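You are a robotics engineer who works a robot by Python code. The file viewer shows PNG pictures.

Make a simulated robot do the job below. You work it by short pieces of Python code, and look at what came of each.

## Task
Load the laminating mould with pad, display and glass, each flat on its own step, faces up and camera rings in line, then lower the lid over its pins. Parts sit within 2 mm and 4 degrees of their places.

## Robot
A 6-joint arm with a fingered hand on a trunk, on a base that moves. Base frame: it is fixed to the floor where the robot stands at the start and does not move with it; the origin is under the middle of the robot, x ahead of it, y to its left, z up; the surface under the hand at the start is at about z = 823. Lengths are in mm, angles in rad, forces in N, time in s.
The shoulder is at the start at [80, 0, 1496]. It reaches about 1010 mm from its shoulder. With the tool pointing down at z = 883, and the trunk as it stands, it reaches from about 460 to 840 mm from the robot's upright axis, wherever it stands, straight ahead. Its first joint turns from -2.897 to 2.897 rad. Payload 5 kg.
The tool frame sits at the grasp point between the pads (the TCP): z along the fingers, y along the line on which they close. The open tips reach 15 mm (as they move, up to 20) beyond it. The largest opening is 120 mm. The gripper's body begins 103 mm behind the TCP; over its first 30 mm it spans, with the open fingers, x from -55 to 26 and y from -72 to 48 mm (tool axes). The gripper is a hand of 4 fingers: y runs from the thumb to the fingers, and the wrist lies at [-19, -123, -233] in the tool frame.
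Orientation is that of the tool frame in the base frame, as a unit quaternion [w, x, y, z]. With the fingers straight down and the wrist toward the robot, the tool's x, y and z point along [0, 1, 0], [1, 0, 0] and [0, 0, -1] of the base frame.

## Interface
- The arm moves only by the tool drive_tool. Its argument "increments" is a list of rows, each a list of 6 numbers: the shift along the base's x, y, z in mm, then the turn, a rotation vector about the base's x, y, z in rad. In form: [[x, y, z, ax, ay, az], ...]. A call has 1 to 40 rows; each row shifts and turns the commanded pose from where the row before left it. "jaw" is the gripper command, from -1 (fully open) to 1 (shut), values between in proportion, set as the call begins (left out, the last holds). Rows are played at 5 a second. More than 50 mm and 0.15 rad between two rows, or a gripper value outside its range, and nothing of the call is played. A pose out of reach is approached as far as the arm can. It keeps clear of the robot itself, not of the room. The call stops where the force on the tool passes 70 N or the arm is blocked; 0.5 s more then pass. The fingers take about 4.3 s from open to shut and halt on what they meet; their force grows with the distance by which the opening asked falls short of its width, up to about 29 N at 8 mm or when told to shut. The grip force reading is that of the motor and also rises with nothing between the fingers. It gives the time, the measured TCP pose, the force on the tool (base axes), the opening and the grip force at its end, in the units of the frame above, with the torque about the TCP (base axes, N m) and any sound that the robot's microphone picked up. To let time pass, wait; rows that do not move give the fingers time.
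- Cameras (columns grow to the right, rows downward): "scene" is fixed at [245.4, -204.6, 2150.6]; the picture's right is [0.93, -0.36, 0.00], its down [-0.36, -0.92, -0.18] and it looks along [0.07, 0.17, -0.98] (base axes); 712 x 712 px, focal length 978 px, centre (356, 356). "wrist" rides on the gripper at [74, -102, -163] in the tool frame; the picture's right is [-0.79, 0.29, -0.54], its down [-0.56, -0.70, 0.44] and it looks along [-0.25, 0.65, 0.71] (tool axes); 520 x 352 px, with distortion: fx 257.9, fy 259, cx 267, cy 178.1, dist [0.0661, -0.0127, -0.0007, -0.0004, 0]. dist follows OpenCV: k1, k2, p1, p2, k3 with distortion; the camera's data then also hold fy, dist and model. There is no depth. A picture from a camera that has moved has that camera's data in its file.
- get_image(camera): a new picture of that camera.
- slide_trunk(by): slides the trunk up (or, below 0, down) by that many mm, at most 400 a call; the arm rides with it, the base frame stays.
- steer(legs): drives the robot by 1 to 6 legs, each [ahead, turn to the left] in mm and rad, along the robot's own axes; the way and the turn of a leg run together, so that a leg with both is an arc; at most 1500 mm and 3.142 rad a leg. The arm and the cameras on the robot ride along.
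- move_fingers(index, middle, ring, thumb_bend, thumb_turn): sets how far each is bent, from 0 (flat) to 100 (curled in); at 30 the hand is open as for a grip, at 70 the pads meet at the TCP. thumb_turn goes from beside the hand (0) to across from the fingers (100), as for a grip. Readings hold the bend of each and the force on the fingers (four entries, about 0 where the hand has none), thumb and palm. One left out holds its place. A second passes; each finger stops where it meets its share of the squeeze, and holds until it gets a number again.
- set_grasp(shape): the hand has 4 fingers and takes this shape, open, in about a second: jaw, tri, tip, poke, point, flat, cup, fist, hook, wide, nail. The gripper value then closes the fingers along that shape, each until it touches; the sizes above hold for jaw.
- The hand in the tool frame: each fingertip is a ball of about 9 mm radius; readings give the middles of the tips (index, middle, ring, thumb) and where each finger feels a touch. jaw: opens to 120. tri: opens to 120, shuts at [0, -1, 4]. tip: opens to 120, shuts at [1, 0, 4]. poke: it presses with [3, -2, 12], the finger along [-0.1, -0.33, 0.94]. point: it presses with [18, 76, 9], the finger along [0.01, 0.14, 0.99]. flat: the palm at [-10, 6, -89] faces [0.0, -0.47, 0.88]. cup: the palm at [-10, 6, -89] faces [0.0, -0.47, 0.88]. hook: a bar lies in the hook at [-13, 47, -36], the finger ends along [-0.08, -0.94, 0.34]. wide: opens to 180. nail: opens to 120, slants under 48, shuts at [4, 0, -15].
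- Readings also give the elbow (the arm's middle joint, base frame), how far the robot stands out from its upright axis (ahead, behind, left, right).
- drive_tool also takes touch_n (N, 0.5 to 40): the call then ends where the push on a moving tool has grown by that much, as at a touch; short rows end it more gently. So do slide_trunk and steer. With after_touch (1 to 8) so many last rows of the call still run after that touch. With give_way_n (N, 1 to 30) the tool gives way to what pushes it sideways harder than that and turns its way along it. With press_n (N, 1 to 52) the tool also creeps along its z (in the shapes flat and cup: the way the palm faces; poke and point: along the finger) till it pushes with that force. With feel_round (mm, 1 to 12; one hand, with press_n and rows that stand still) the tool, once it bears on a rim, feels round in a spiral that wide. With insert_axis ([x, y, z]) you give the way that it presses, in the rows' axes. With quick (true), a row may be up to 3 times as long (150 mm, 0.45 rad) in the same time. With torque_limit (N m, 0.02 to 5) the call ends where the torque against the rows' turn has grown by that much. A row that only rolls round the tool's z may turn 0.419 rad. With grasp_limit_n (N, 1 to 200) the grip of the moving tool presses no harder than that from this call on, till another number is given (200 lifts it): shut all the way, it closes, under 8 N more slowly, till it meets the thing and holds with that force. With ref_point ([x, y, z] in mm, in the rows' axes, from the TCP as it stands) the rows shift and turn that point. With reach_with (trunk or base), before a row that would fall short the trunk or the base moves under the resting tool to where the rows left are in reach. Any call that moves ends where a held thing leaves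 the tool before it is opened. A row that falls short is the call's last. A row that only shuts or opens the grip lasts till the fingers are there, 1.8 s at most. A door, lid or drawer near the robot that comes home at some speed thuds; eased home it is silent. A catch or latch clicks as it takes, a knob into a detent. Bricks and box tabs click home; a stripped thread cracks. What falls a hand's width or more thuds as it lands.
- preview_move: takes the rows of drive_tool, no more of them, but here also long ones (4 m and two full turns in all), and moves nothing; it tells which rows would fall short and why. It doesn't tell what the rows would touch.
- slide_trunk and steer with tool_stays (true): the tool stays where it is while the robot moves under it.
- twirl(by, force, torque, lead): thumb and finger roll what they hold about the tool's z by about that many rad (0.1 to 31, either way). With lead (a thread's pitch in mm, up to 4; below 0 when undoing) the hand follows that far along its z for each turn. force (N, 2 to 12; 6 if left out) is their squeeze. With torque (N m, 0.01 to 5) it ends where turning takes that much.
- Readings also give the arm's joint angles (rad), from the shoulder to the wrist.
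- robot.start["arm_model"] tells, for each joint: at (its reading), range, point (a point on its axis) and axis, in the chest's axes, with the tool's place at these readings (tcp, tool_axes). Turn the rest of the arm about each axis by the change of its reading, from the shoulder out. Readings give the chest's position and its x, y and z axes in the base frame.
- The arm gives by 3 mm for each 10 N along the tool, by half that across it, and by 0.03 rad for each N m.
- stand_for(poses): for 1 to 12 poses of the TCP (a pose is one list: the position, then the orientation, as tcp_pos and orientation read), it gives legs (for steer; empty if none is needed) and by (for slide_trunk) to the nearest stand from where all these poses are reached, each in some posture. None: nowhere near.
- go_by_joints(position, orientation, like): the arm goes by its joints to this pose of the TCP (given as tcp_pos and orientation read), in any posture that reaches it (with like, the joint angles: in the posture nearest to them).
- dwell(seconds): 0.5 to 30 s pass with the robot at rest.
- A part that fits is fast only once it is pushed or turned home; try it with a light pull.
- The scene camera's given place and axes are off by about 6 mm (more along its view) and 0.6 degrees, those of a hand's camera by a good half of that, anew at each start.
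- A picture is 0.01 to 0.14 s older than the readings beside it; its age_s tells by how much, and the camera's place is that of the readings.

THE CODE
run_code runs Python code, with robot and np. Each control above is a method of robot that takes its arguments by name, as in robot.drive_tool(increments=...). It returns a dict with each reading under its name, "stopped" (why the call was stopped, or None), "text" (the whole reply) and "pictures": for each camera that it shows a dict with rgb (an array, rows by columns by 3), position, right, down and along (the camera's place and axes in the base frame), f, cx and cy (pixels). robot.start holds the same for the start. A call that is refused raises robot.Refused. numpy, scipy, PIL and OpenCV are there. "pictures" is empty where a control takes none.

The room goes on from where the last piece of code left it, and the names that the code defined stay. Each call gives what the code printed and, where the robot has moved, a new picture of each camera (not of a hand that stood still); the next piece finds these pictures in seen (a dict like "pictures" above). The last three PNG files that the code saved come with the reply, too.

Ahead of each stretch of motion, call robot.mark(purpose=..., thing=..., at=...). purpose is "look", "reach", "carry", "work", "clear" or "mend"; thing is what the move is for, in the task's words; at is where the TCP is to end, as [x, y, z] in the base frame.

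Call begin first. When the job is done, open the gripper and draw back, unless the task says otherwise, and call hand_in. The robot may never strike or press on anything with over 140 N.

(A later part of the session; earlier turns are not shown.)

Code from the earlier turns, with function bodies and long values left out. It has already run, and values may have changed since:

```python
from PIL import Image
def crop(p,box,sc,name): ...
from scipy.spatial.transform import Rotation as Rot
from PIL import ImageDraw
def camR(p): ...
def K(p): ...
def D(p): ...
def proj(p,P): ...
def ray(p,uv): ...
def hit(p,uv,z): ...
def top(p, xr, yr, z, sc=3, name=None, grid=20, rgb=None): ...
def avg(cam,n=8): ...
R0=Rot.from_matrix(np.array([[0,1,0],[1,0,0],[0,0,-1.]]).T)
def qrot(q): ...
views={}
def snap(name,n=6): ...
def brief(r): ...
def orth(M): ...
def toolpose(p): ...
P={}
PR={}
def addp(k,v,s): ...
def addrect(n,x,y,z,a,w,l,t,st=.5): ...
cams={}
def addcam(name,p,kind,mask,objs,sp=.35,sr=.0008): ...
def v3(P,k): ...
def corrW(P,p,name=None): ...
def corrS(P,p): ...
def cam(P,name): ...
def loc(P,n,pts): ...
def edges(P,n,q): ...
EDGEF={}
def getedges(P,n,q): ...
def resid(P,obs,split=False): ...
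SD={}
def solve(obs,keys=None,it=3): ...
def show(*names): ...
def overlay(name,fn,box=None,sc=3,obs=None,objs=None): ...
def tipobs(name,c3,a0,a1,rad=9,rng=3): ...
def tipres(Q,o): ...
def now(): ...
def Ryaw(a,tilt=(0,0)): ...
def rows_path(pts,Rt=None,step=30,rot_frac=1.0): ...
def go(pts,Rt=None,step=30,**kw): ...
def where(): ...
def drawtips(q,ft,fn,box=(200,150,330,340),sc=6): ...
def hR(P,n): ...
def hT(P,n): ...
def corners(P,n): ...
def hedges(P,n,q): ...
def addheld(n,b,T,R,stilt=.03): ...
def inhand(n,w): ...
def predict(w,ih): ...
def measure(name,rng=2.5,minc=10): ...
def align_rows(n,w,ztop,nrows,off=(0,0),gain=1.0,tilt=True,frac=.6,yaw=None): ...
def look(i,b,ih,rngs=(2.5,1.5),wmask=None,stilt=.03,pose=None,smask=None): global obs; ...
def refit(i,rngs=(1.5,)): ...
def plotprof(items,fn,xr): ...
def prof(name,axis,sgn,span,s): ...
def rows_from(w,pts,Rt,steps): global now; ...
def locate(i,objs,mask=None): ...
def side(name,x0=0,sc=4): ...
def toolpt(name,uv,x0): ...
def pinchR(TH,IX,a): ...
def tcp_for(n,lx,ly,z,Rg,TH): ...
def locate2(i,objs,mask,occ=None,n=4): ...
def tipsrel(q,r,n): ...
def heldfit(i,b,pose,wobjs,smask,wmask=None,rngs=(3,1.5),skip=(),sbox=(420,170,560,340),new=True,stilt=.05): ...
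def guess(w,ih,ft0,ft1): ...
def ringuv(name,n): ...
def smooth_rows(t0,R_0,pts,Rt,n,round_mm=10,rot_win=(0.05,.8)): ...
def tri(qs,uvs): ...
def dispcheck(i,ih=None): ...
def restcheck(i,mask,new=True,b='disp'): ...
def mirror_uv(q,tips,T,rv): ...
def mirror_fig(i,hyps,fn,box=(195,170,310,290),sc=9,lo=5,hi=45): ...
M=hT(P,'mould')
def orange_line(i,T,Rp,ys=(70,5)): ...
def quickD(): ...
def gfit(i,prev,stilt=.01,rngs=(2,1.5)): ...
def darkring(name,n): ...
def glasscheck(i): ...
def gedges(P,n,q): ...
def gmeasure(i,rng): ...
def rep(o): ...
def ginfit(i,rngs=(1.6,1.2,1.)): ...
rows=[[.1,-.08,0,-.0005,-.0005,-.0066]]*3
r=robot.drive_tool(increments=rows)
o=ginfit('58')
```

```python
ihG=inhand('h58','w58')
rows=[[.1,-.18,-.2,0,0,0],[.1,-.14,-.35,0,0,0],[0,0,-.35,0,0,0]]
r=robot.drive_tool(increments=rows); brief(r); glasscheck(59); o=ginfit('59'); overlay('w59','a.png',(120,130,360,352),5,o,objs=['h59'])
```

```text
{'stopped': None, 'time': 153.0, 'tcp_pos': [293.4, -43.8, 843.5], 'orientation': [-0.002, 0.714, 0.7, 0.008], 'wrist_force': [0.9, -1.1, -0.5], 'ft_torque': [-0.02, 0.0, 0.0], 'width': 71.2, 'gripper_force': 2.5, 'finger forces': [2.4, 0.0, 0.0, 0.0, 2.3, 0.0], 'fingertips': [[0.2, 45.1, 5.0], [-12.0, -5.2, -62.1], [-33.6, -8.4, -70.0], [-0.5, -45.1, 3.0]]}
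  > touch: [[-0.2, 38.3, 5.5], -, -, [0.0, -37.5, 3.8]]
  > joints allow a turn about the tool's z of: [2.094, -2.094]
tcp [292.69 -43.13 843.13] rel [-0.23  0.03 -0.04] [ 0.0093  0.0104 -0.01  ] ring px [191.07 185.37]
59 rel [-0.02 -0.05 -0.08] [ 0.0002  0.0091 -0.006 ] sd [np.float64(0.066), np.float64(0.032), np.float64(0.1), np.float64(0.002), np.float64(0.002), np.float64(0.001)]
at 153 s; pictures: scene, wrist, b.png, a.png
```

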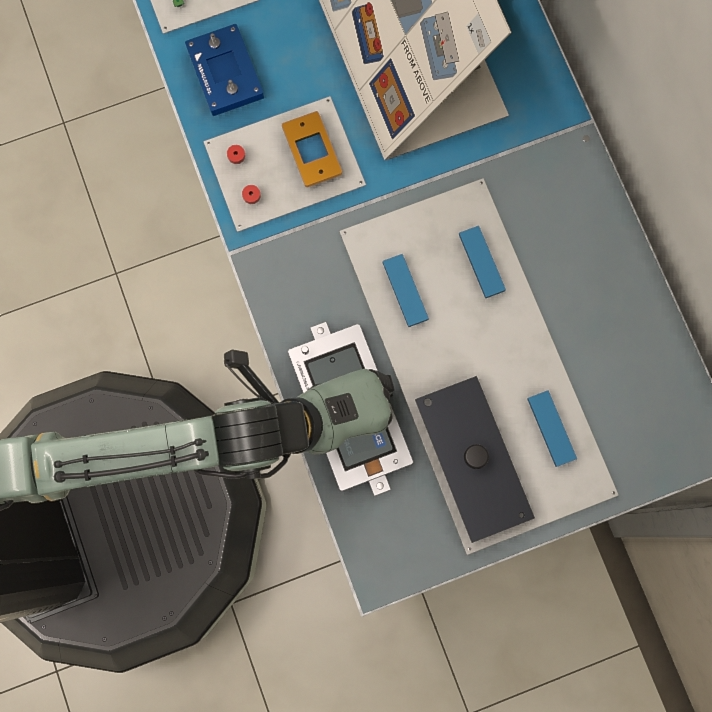

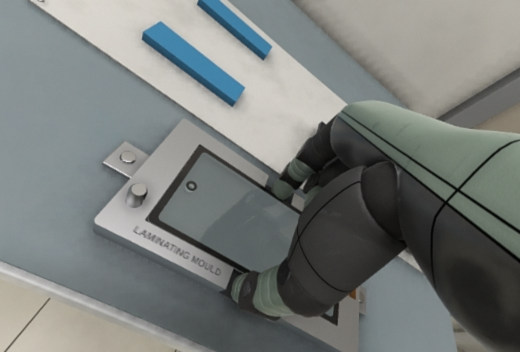

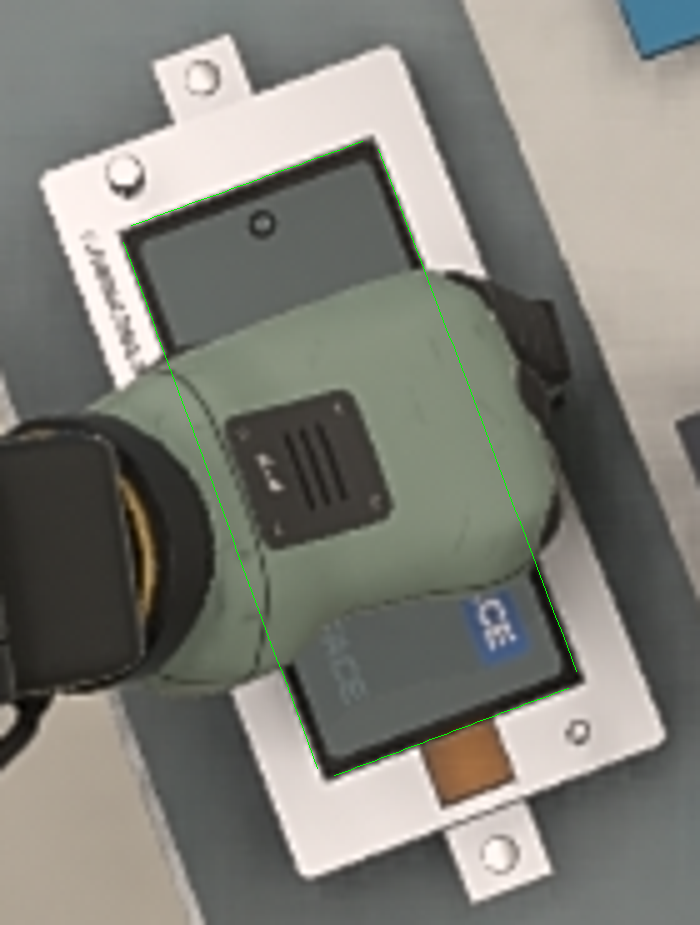

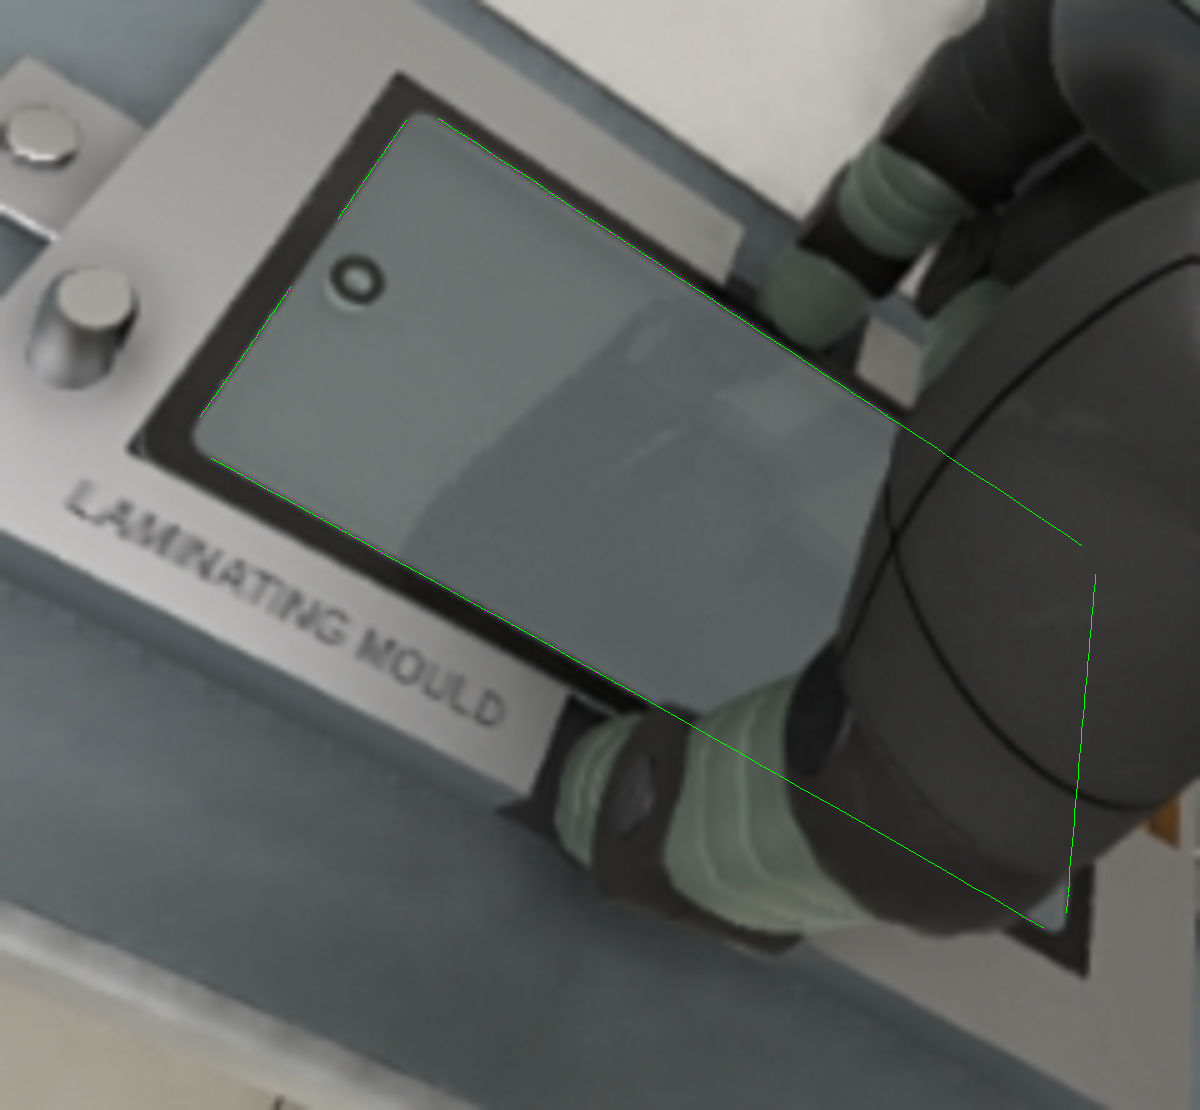

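```python
robot.mark(purpose='clear',thing='glass',at=[292.7,-43.1,843.1])
r=robot.drive_tool(increments=[[0,0,0,0,0,0]]*2,jaw=-0.34); brief(r)
ihG=inhand('h59','w59'); ihG=(ihG[0]+[0,0,2.3],ihG[1])
glasscheck(60); o=ginfit('60'); rep(o); overlay('w60','a.png',(120,130,360,352),5,o,objs=['h60']); crop(views['60']['S'],(280,315,420,500),6,'b.png')
```

```text
{'stopped': None, 'time': 154.4, 'tcp_pos': [293.5, -43.9, 843.7], 'orientation': [-0.002, 0.714, 0.7, 0.008], 'wrist_force': [-0.2, 0.6, -0.1], 'ft_torque': [0.01, 0.0, -0.01], 'width': 79.8, 'gripper_force': 0.0, 'finger forces': [0.1, 0.0, 0.0, 0.0, 0.0, 0.1], 'fingertips': [[-0.5, 49.2, 4.9], [-12.2, -3.6, -56.3], [-32.8, -7.6, -65.9], [0.3, -50.0, 2.3]]}
  > mean force: [-0.14, 0.05, 0.22]
  > joints allow a turn about the tool's z of: [2.094, -2.094]
tcp [292.84 -43.15 843.41] rel [ 0.16 -0.04 -2.09] [ 0.0004  0.0091 -0.0069] ring px [188.96 187.44]
60 rel [ 0.15  0.41 -2.86] [ 0.002   0.0126 -0.0021] sd [np.float64(0.067), np.float64(0.032), np.float64(0.108), np.float64(0.002), np.float64(0.002), np.float64(0.001)]
  w60 ix+ 69 0.0 0.11;  w60 ix- 69 -0.0 0.09;  w60 iy+ 26 0.1 0.07;  w60 iy+b 20 0.0 0.06;  w60 iy- 4 -0.03 0.23;  s60 ix+ 23 0.16 0.09;  s60 ix- 23 -0.18 0.09;  s60 iy+ 14 0.02 0.1;  s60 iy+b 14 0.13 0.1;  s60 iy- 37 -0.23 0.11;
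at 154 s; pictures: scene, wrist, a.png, b.png
```

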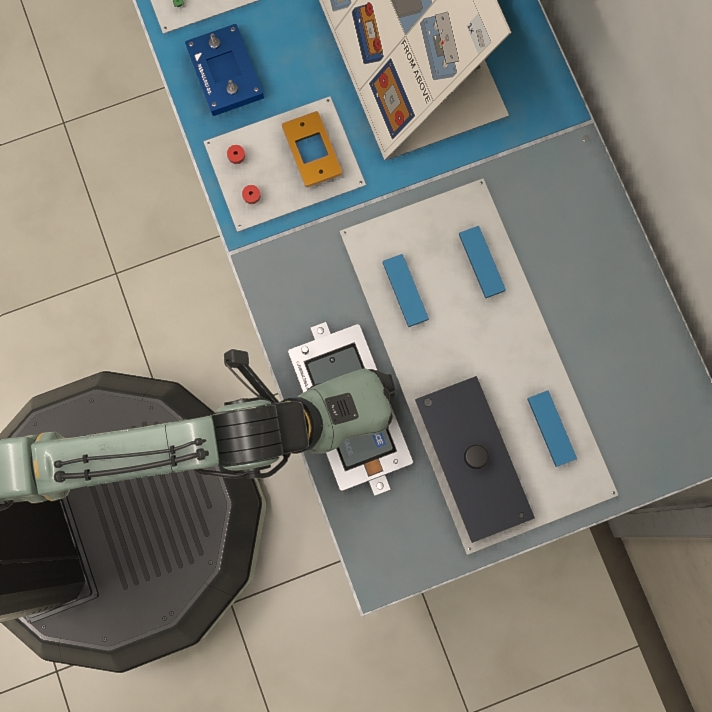

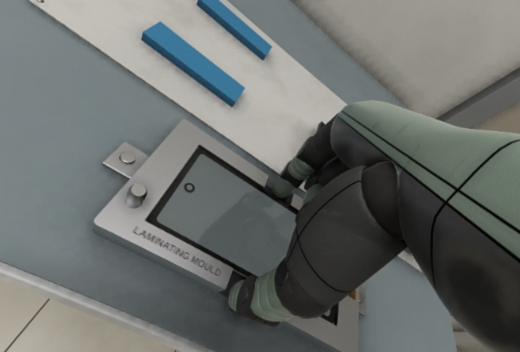

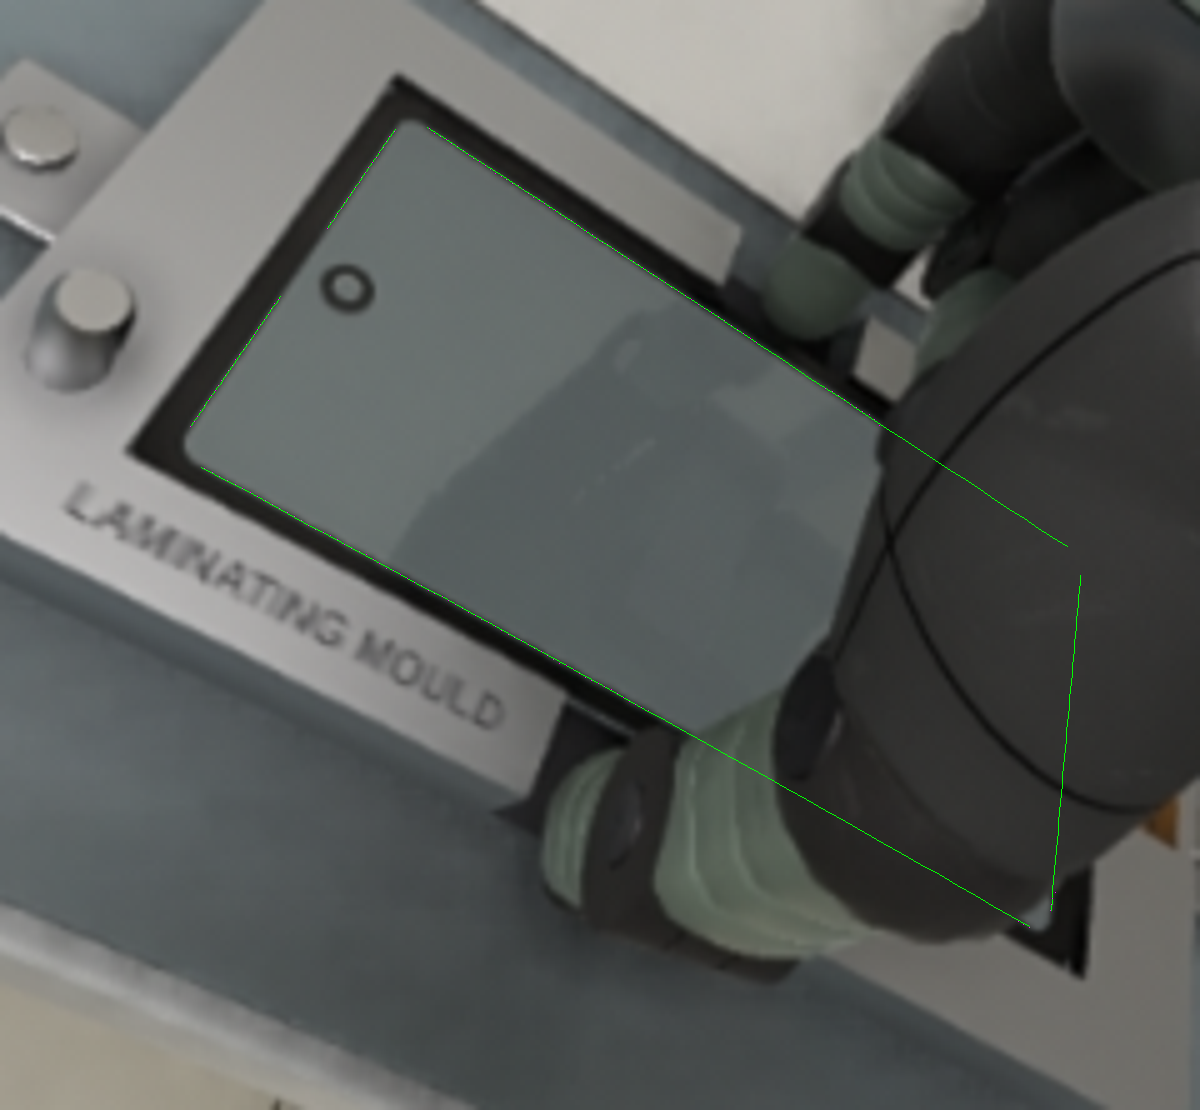

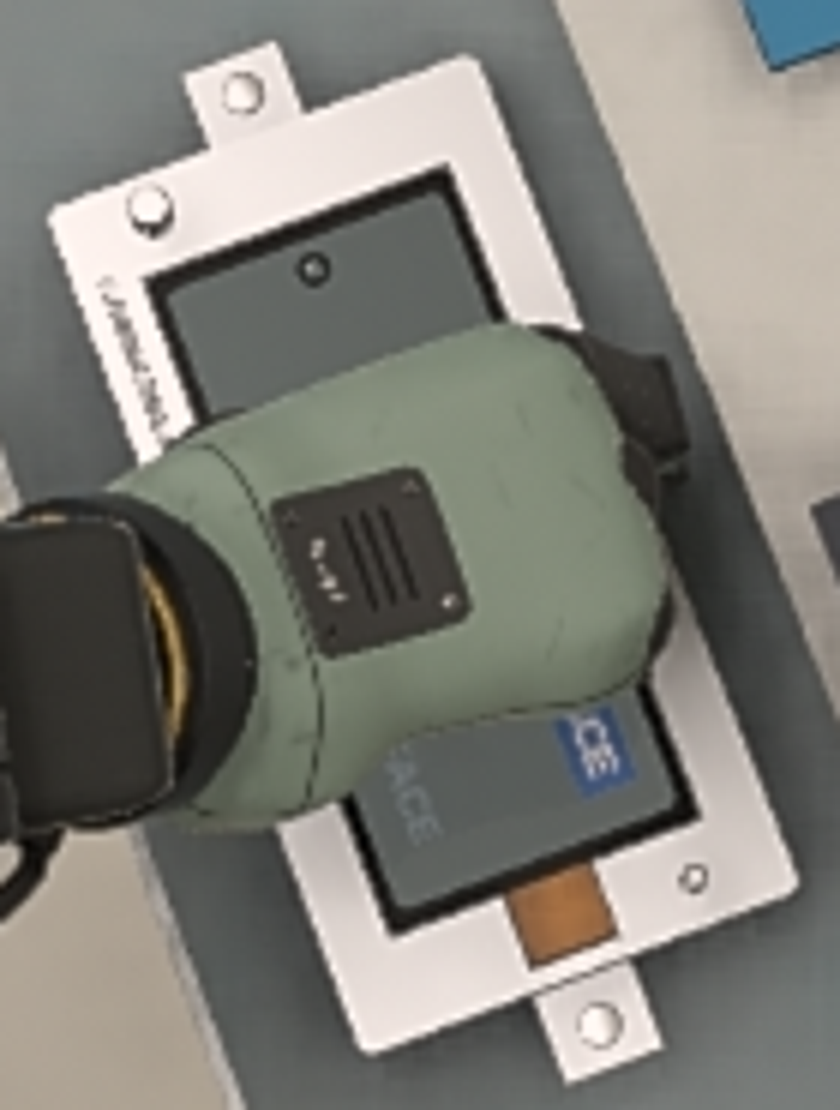

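```python
K0=np.array([P['lid.x'],P['lid.y'],855.]); tiles=[]
for n,c in cams.items():
    if c['kind']!='W' or n=='wt': continue
    q=cam(P,n); out=[]
    for nm,X in (('knob',K0),('pinA',[265,49,846]),('pinB',[324,-135,846]),('holeA',[394,-77,842]),('holeB',[454,-260,842])):
        u=proj(q,X)
        if 10<u[0]<510 and 10<u[1]<342 and not c['mask'][int(u[1]),int(u[0])]: out.append(nm)
    if set(out)-{'pinA'}: print(n,q['position'].round(0),out)
S=corrS(P,views['43']['S'])
top(S,(230,480),(-280,70),842,4,'a.png',20)
```

```text
w1 [ 288.   47. 1231.] ['holeA']
at 154 s; pictures: a.png
```

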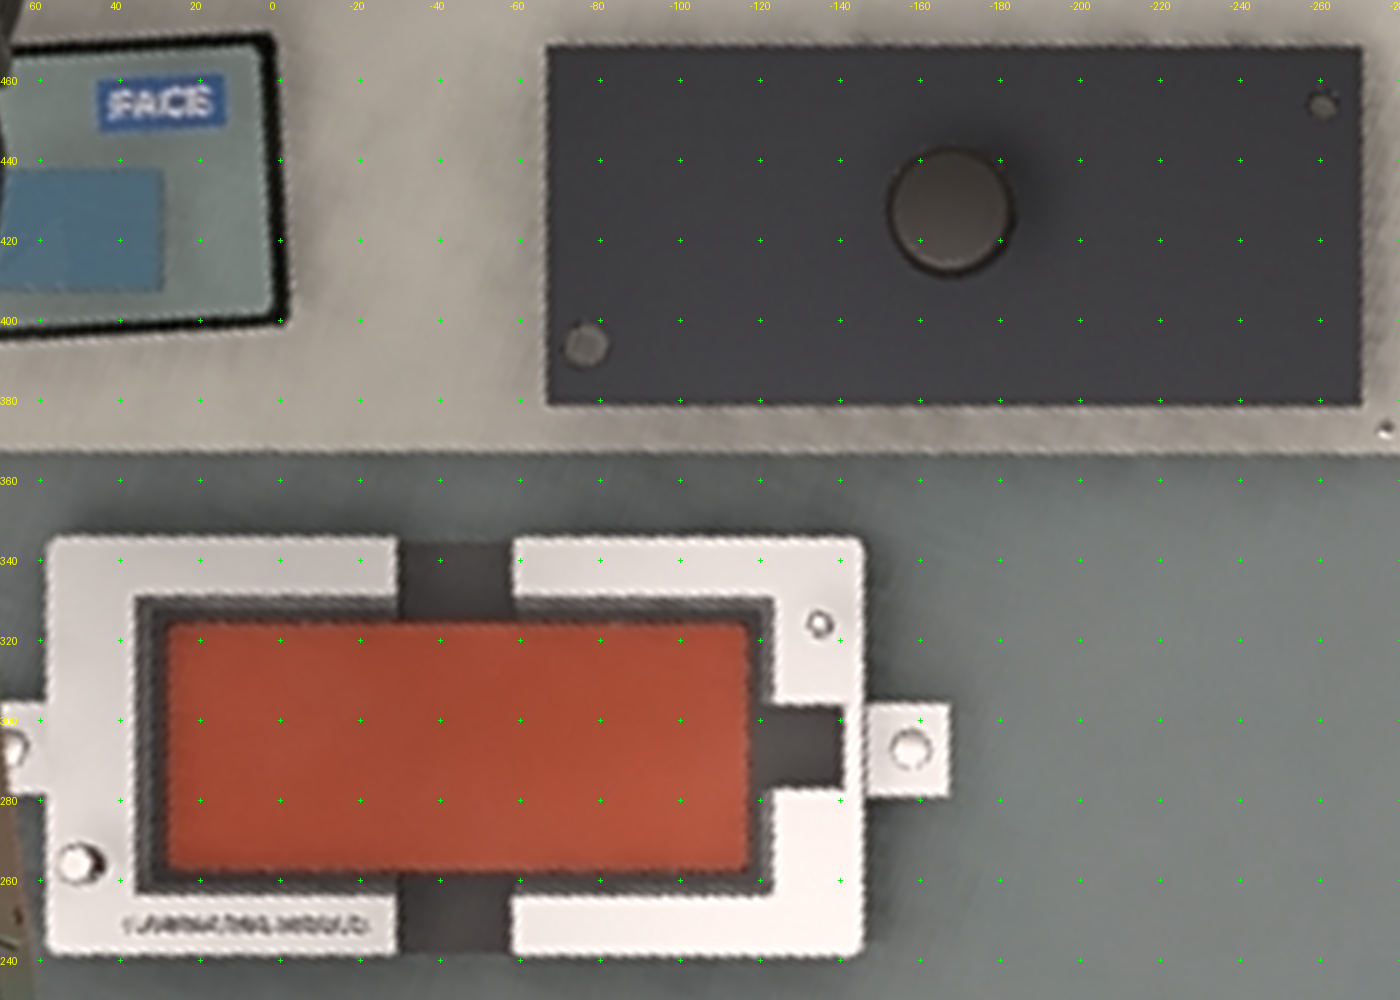

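```python
f=np.mean([views[k]['S']['f32'] for k in ('44','45','46','47','48','49','55','56','57','58','59','60')],0)
S=corrS(P,views['60']['S']); rgb=np.clip(f,0,255).astype(np.uint8)
L=hT(P,'lid'); RL=Rot.from_rotvec([0,0,P['lid.a']]); RM=Rot.from_rotvec([0,0,P['mould.a']])
def tile(q,c,z,rads,half=10,sc=20,rgb=None,gain=1):
    a=top(q,(c[0]-half,c[0]+half),(c[1]-half,c[1]+half),z,sc,rgb=rgb)[:2*half*sc,:2*half*sc]; im=Image.fromarray(np.clip(a*float(gain),0,255).astype(np.uint8)); d=ImageDraw.Draw(im); m=half*sc
    for R_ in rads: d.ellipse([m-R_*sc,m-R_*sc,m+R_*sc,m+R_*sc],outline=(0,255,0))
    d.point((m,m),fill=(0,255,0)); return np.array(im)
hA=L+RL.apply([-30,92,0]); hB=L+RL.apply([30,-92,0]); pA=M+RM.apply([-30,92,0]); pB=M+RM.apply([30,-92,0])
row1=np.hstack([tile(S,hA,L[2],[5.5],rgb=rgb,gain=1.8),tile(S,hB,L[2],[3.7],rgb=rgb,gain=1.8),tile(S,L,870,[15],half=20,sc=10,rgb=rgb,gain=2)])
row2=np.hstack([tile(S,pA,850,[4,5],rgb=rgb),tile(S,pB,850,[2,3],rgb=rgb),tile(S,pA,838.1,[5],rgb=rgb)])
q=cam(P,'w60'); row3=np.hstack([tile(q,pA,838.1,[5]),tile(q,pA,850,[4,5]),tile(q,pA,853,[4,5])])
Image.fromarray(np.vstack([row1,row2,row3])).save('a.png')
ims=[cams[n]['p']['rgb'] for n in ('w0','w1','w2','w3')]
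Image.fromarray(np.vstack([np.hstack(ims[:2]),np.hstack(ims[2:])])).resize((1560,1056)).save('b.png')
```

```text
at 154 s; pictures: a.png, b.png
```

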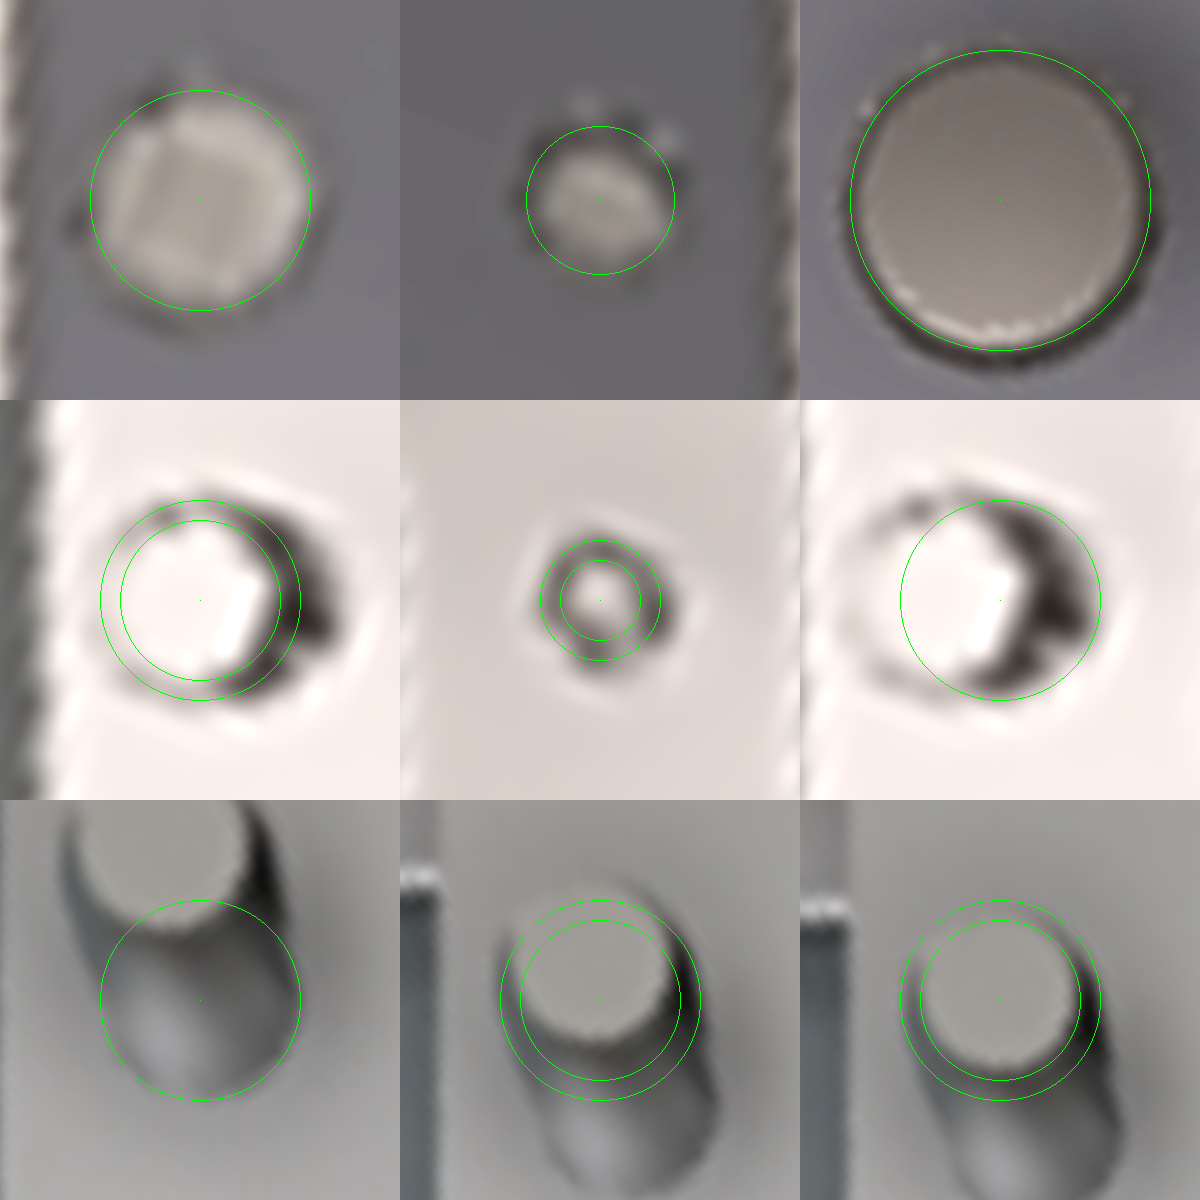

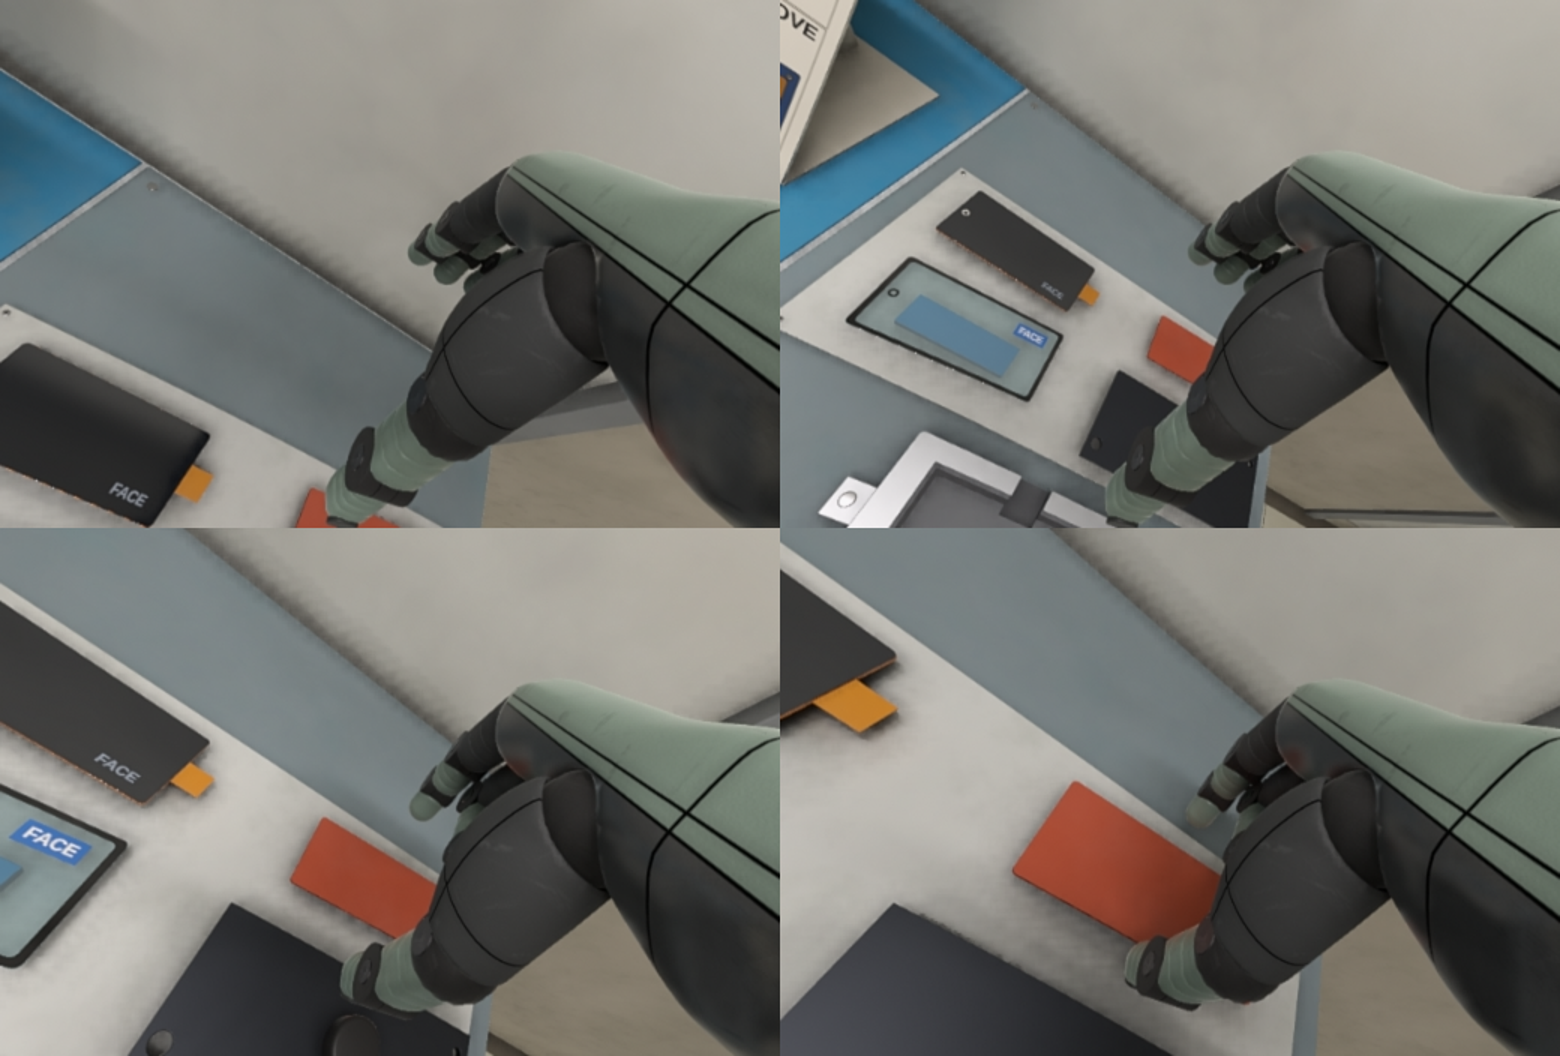

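```python
q=cam(P,'w60'); t0=q['tcp']; tL=np.array([L[0],L[1],905.])
rows,Y=smooth_rows(t0,q['Rt'],[[t0[0],t0[1],872],[360,-107,902],tL],Ryaw(-.002),13,round_mm=16)
print(Y.round(0).tolist()); print(robot.preview_move(increments=rows)['text'])
robot.mark(purpose='reach',thing='lid',at=[float(L[0]),float(L[1]),863.0])
r=robot.drive_tool(increments=rows); brief(r)
r=robot.set_grasp(shape='tri'); brief(r); where()
v=snap('61',4)
crop(dict(rgb=np.clip(v['W']['f32']*1.7,0,255).astype(np.uint8)),(60,110,400,352),4,'a.png'); top(corrS(P,v['S']),(230,360),(-170,85),835.2,5,'b.png',0)
```

```text
[[293.0, -43.0, 843.0], [293.0, -43.0, 847.0], [293.0, -43.0, 856.0], [294.0, -44.0, 869.0], [305.0, -55.0, 877.0], [321.0, -70.0, 885.0], [338.0, -86.0, 892.0], [356.0, -103.0, 900.0], [374.0, -120.0, 903.0], [390.0, -136.0, 903.0], [404.0, -150.0, 904.0], [415.0, -160.0, 905.0], [422.0, -166.0, 905.0], [424.0, -168.0, 905.0]]
every row is in reach
fingertips at the last pose, as now bent (base frame): [[473.0, -169.0, 900.0], [420.0, -181.0, 961.0], [416.0, -202.0, 971.0], [374.0, -169.0, 902.0]]
{'stopped': None, 'time': 157.3, 'tcp_pos': [425.4, -169.6, 904.2], 'orientation': [0.001, 0.708, 0.706, 0.001], 'wrist_force': [1.0, -0.9, 1.1], 'ft_torque': [0.03, 0.03, 0.03], 'width': 79.8, 'gripper_force': 0.0, 'finger forces': [0.0, 0.0, 0.1, 0.0, 0.1, 0.0], 'fingertips': [[-0.5, 49.2, 4.9], [-12.2, -3.6, -56.3], [-32.8, -7.6, -65.9], [0.3, -50.0, 2.3]]}
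  > joints allow a turn about the tool's z of: [2.618, -1.745]
{'stopped': None, 'time': 158.2, 'tcp_pos': [425.2, -169.4, 904.3], 'orientation': [0.002, 0.708, 0.706, 0.002], 'wrist_force': [0.3, 0.2, -0.2], 'ft_torque': [-0.03, 0.03, 0.02], 'width': 108.3, 'gripper_force': 0.1, 'finger forces': [0.0, 0.1, 0.0, 0.0, 0.0, 0.1], 'fingertips': [[11.5, 66.9, 3.6], [-11.6, 61.1, 3.8], [-32.8, -7.6, -65.9], [-0.3, -68.4, 1.7]]}
now [ 423.4  -168.62  906.62] rot [-0.0011 -0.0052 -0.0032]
at 162 s; pictures: scene, wrist, a.png, b.png
```

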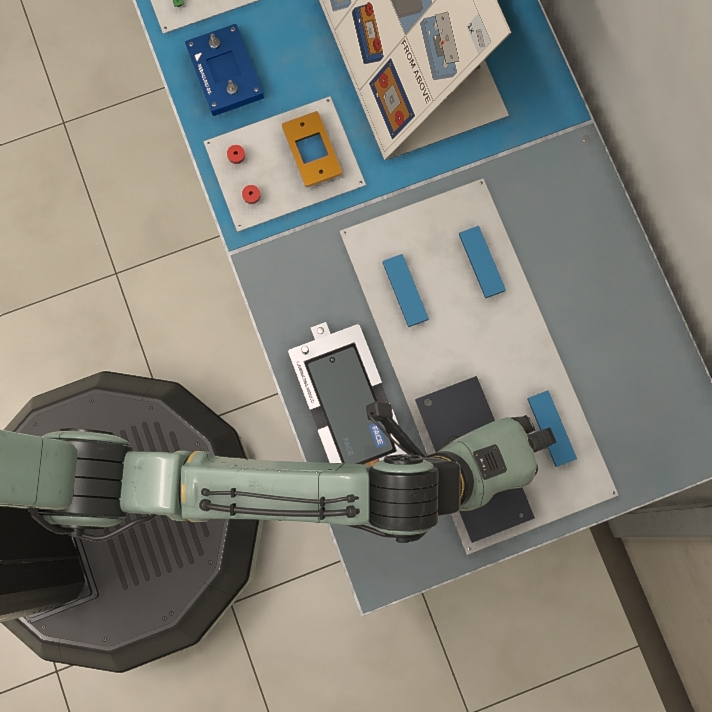

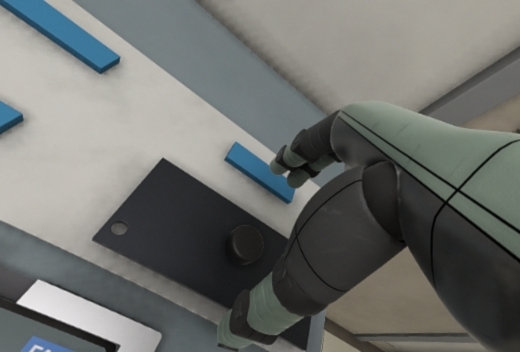

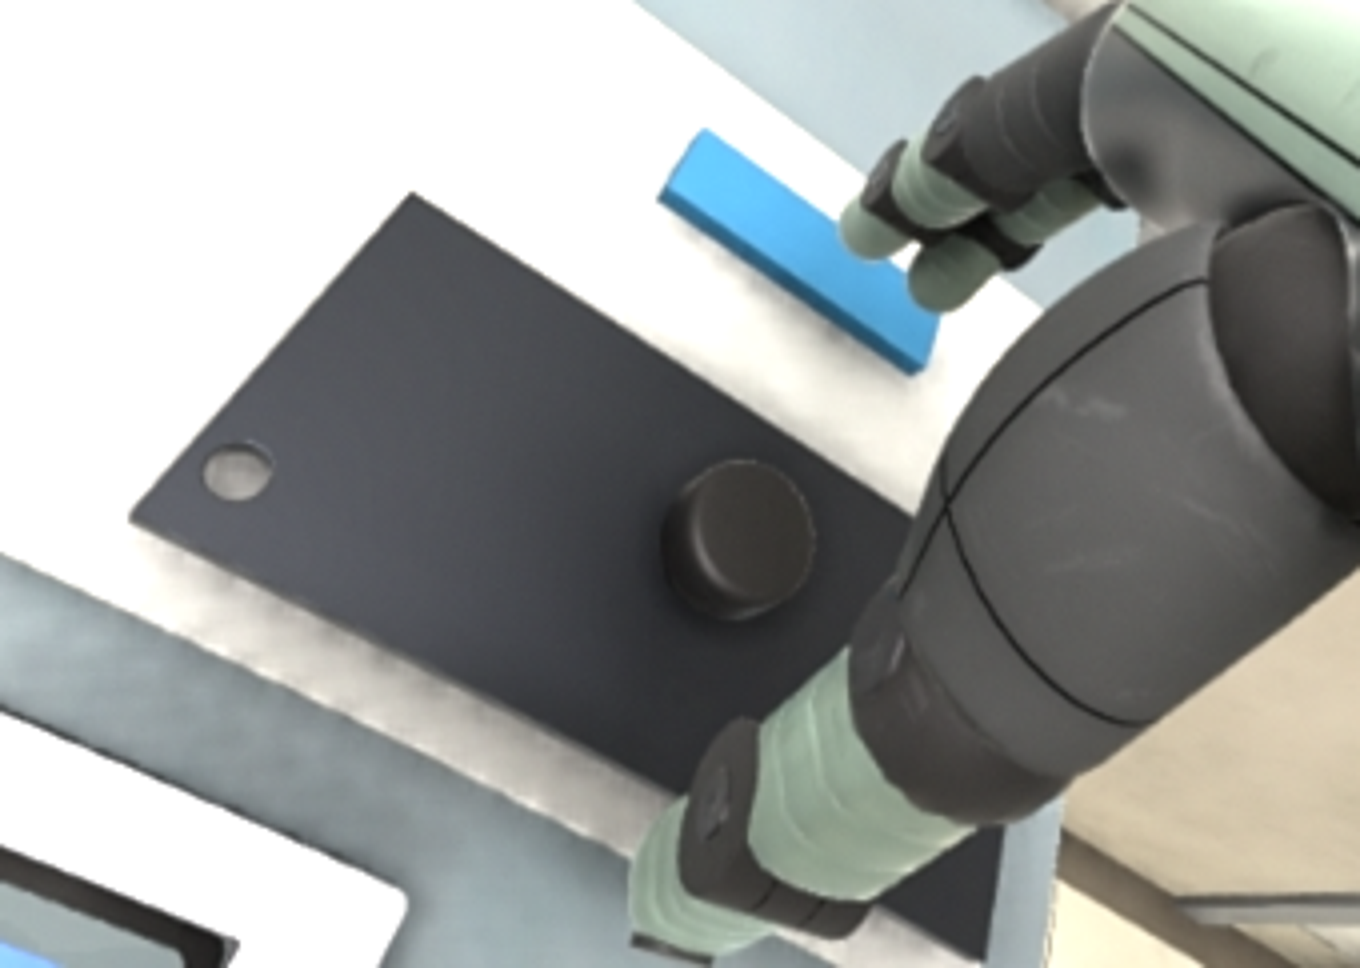

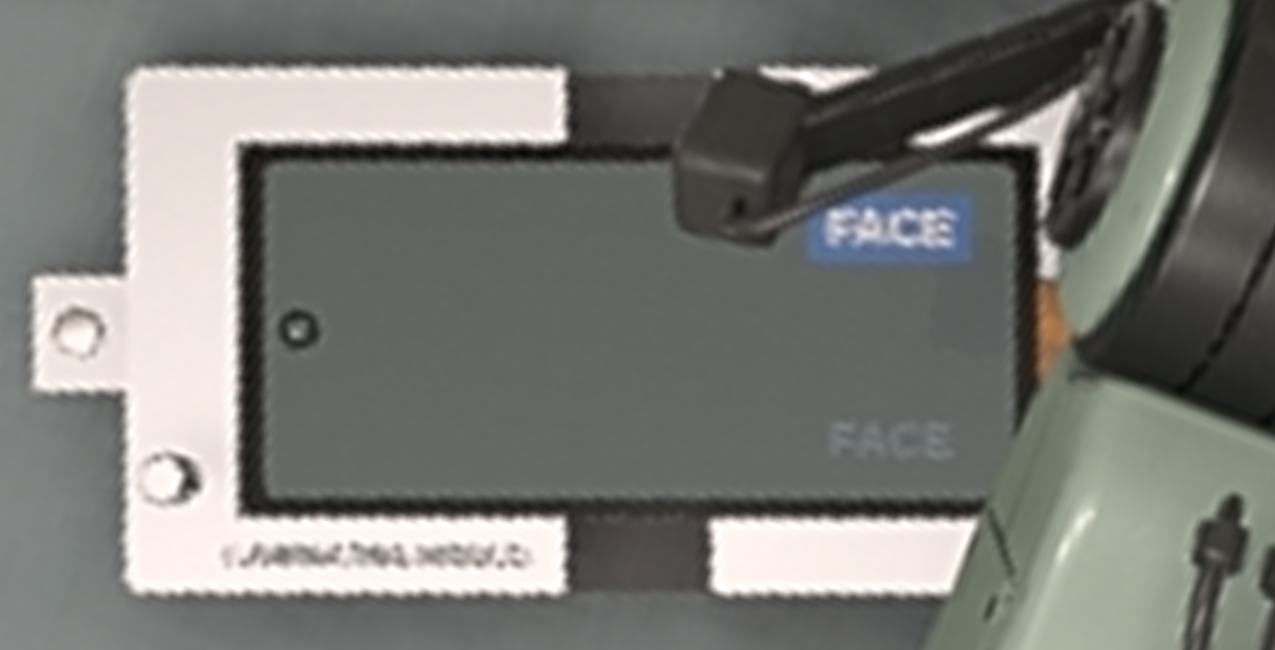

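```python
hand_tri=[[(520,125),(345,95),(300,125),(265,160),(268,180),(288,194),(300,200),(283,250),(266,275),(232,288),(212,325),(212,352),(262,352),(285,340),(335,315),(405,260),(470,352),(520,352)]]
q=locate2(62,['lid','mat','mould'],hand_tri,occ=['lid'])
box=(205,205,285,285); sc=12
im=Image.fromarray(np.clip(q['f32']*3,0,255).astype(np.uint8)).crop(box).resize((80*sc,80*sc),Image.BICUBIC); d=ImageDraw.Draw(im); th=np.linspace(0,2*np.pi,60)
for z,col in ((870,(0,255,0)),(856,(255,255,0)),(842,(255,0,0))):
    uv=proj(q,np.stack([L[0]+15*np.cos(th),L[1]+15*np.sin(th),np.full(60,z)],1)); d.line([tuple(x) for x in (uv+.5-box[:2])*sc],fill=col)
im.save('a.png'); overlay('w62','b.png',(0,100,400,352),3); print(P['lid.t'],P['lid.w'],P['lid.l'])
```

```text
Traceback (most recent call last):
  File "code43", line 17, in locate2
    for rng in(3,1.5): o=measure('w'+i,rng); solve(o,[k for k in P if k.startswith('w'+i+'.')],2)
                         ~~~~~~~^^^^^^^^^^^
  File "code19", line 7, in measure
    c['objs']=[o for o in objs if o not in red]; out=_measure(name,rng,minc)
                                                     ~~~~~~~~^^^^^^^^^^^^^^^
  File "code18", line 9, in measure
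    m=np.zeros_like(mask); cv2.fillPoly(m,[cv2.convexHull(np.round(proj(q,corners(P,oc))).astype(np.int32))],1); mask|=cv2.dilate(m,np.ones((7,7) if c['kind']=='W' else (5,5),np.uint8))
                                                                          ~~~~~~~^^^^^^
  File "code18", line 33, in corners
    b=BASE[n]; w,l,t=P[b+'.w']/2,P[b+'.l']/2,P[b+'.t']
      ~~~~^^^
KeyError: 'lid'
at 167 s; pictures: none, as the robot has not moved
```

```python
cams['w62']['occ']=[]; cams['w62']['objs']=['lid','mould']
for rng in(3,1.5): o=measure('w62',rng); solve(o,[k for k in P if k.startswith('w62.')],2)
q=cam(P,'w62'); print('tcp',q['tcp'].round(2),Rot.from_matrix(q['Rt']@R0.as_matrix().T).as_rotvec().round(4)); rep(o)
box=(205,205,285,285); sc=12
im=Image.fromarray(np.clip(q['f32']*3,0,255).astype(np.uint8)).crop(box).resize((80*sc,80*sc),Image.BICUBIC); d=ImageDraw.Draw(im); th=np.linspace(0,2*np.pi,60)
for z,col in ((870,(0,255,0)),(856,(255,255,0)),(842,(255,0,0))):
    uv=proj(q,np.stack([L[0]+15*np.cos(th),L[1]+15*np.sin(th),np.full(60,z)],1)); d.line([tuple(x) for x in (uv+.5-box[:2])*sc],fill=col)
im.save('a.png'); overlay('w62','b.png',(0,100,400,352),3,objs=['lid','mould','mat']); print(P['lid.t'],P['lid.w'],P['lid.l'])
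dd=np.abs(views['62']['W']['f32']-views['61']['W']['f32']).mean(-1); ds=np.abs(views['62']['S']['f32']-views['61']['S']['f32']).mean(-1)
cv=np.zeros((712,1232)); cv[:,:712]=ds; cv[:352,712:]=dd; Image.fromarray(np.clip(cv*10,0,255).astype(np.uint8)).save('c.png')
```

```text
tcp [ 424.   -168.77  904.39] [ 0.0003 -0.0037 -0.0041]
  w62 x+1 103 -0.07 0.06;  w62 y+1 73 0.1 0.06;  w62 x-1 106 0.11 0.42;  w62 y-1 12 -0.1 0.1;  w62 ox+1-1 93 -0.1 0.1;  w62 ix+1-1 78 0.11 0.09;  w62 n+1-1 16 -0.1 0.07;  w62 oy-1+1 5 0.23 0.05;
3.766591965978113 90.06955578506808 204.28905814103283
at 167 s; pictures: a.png, b.png, c.png
```

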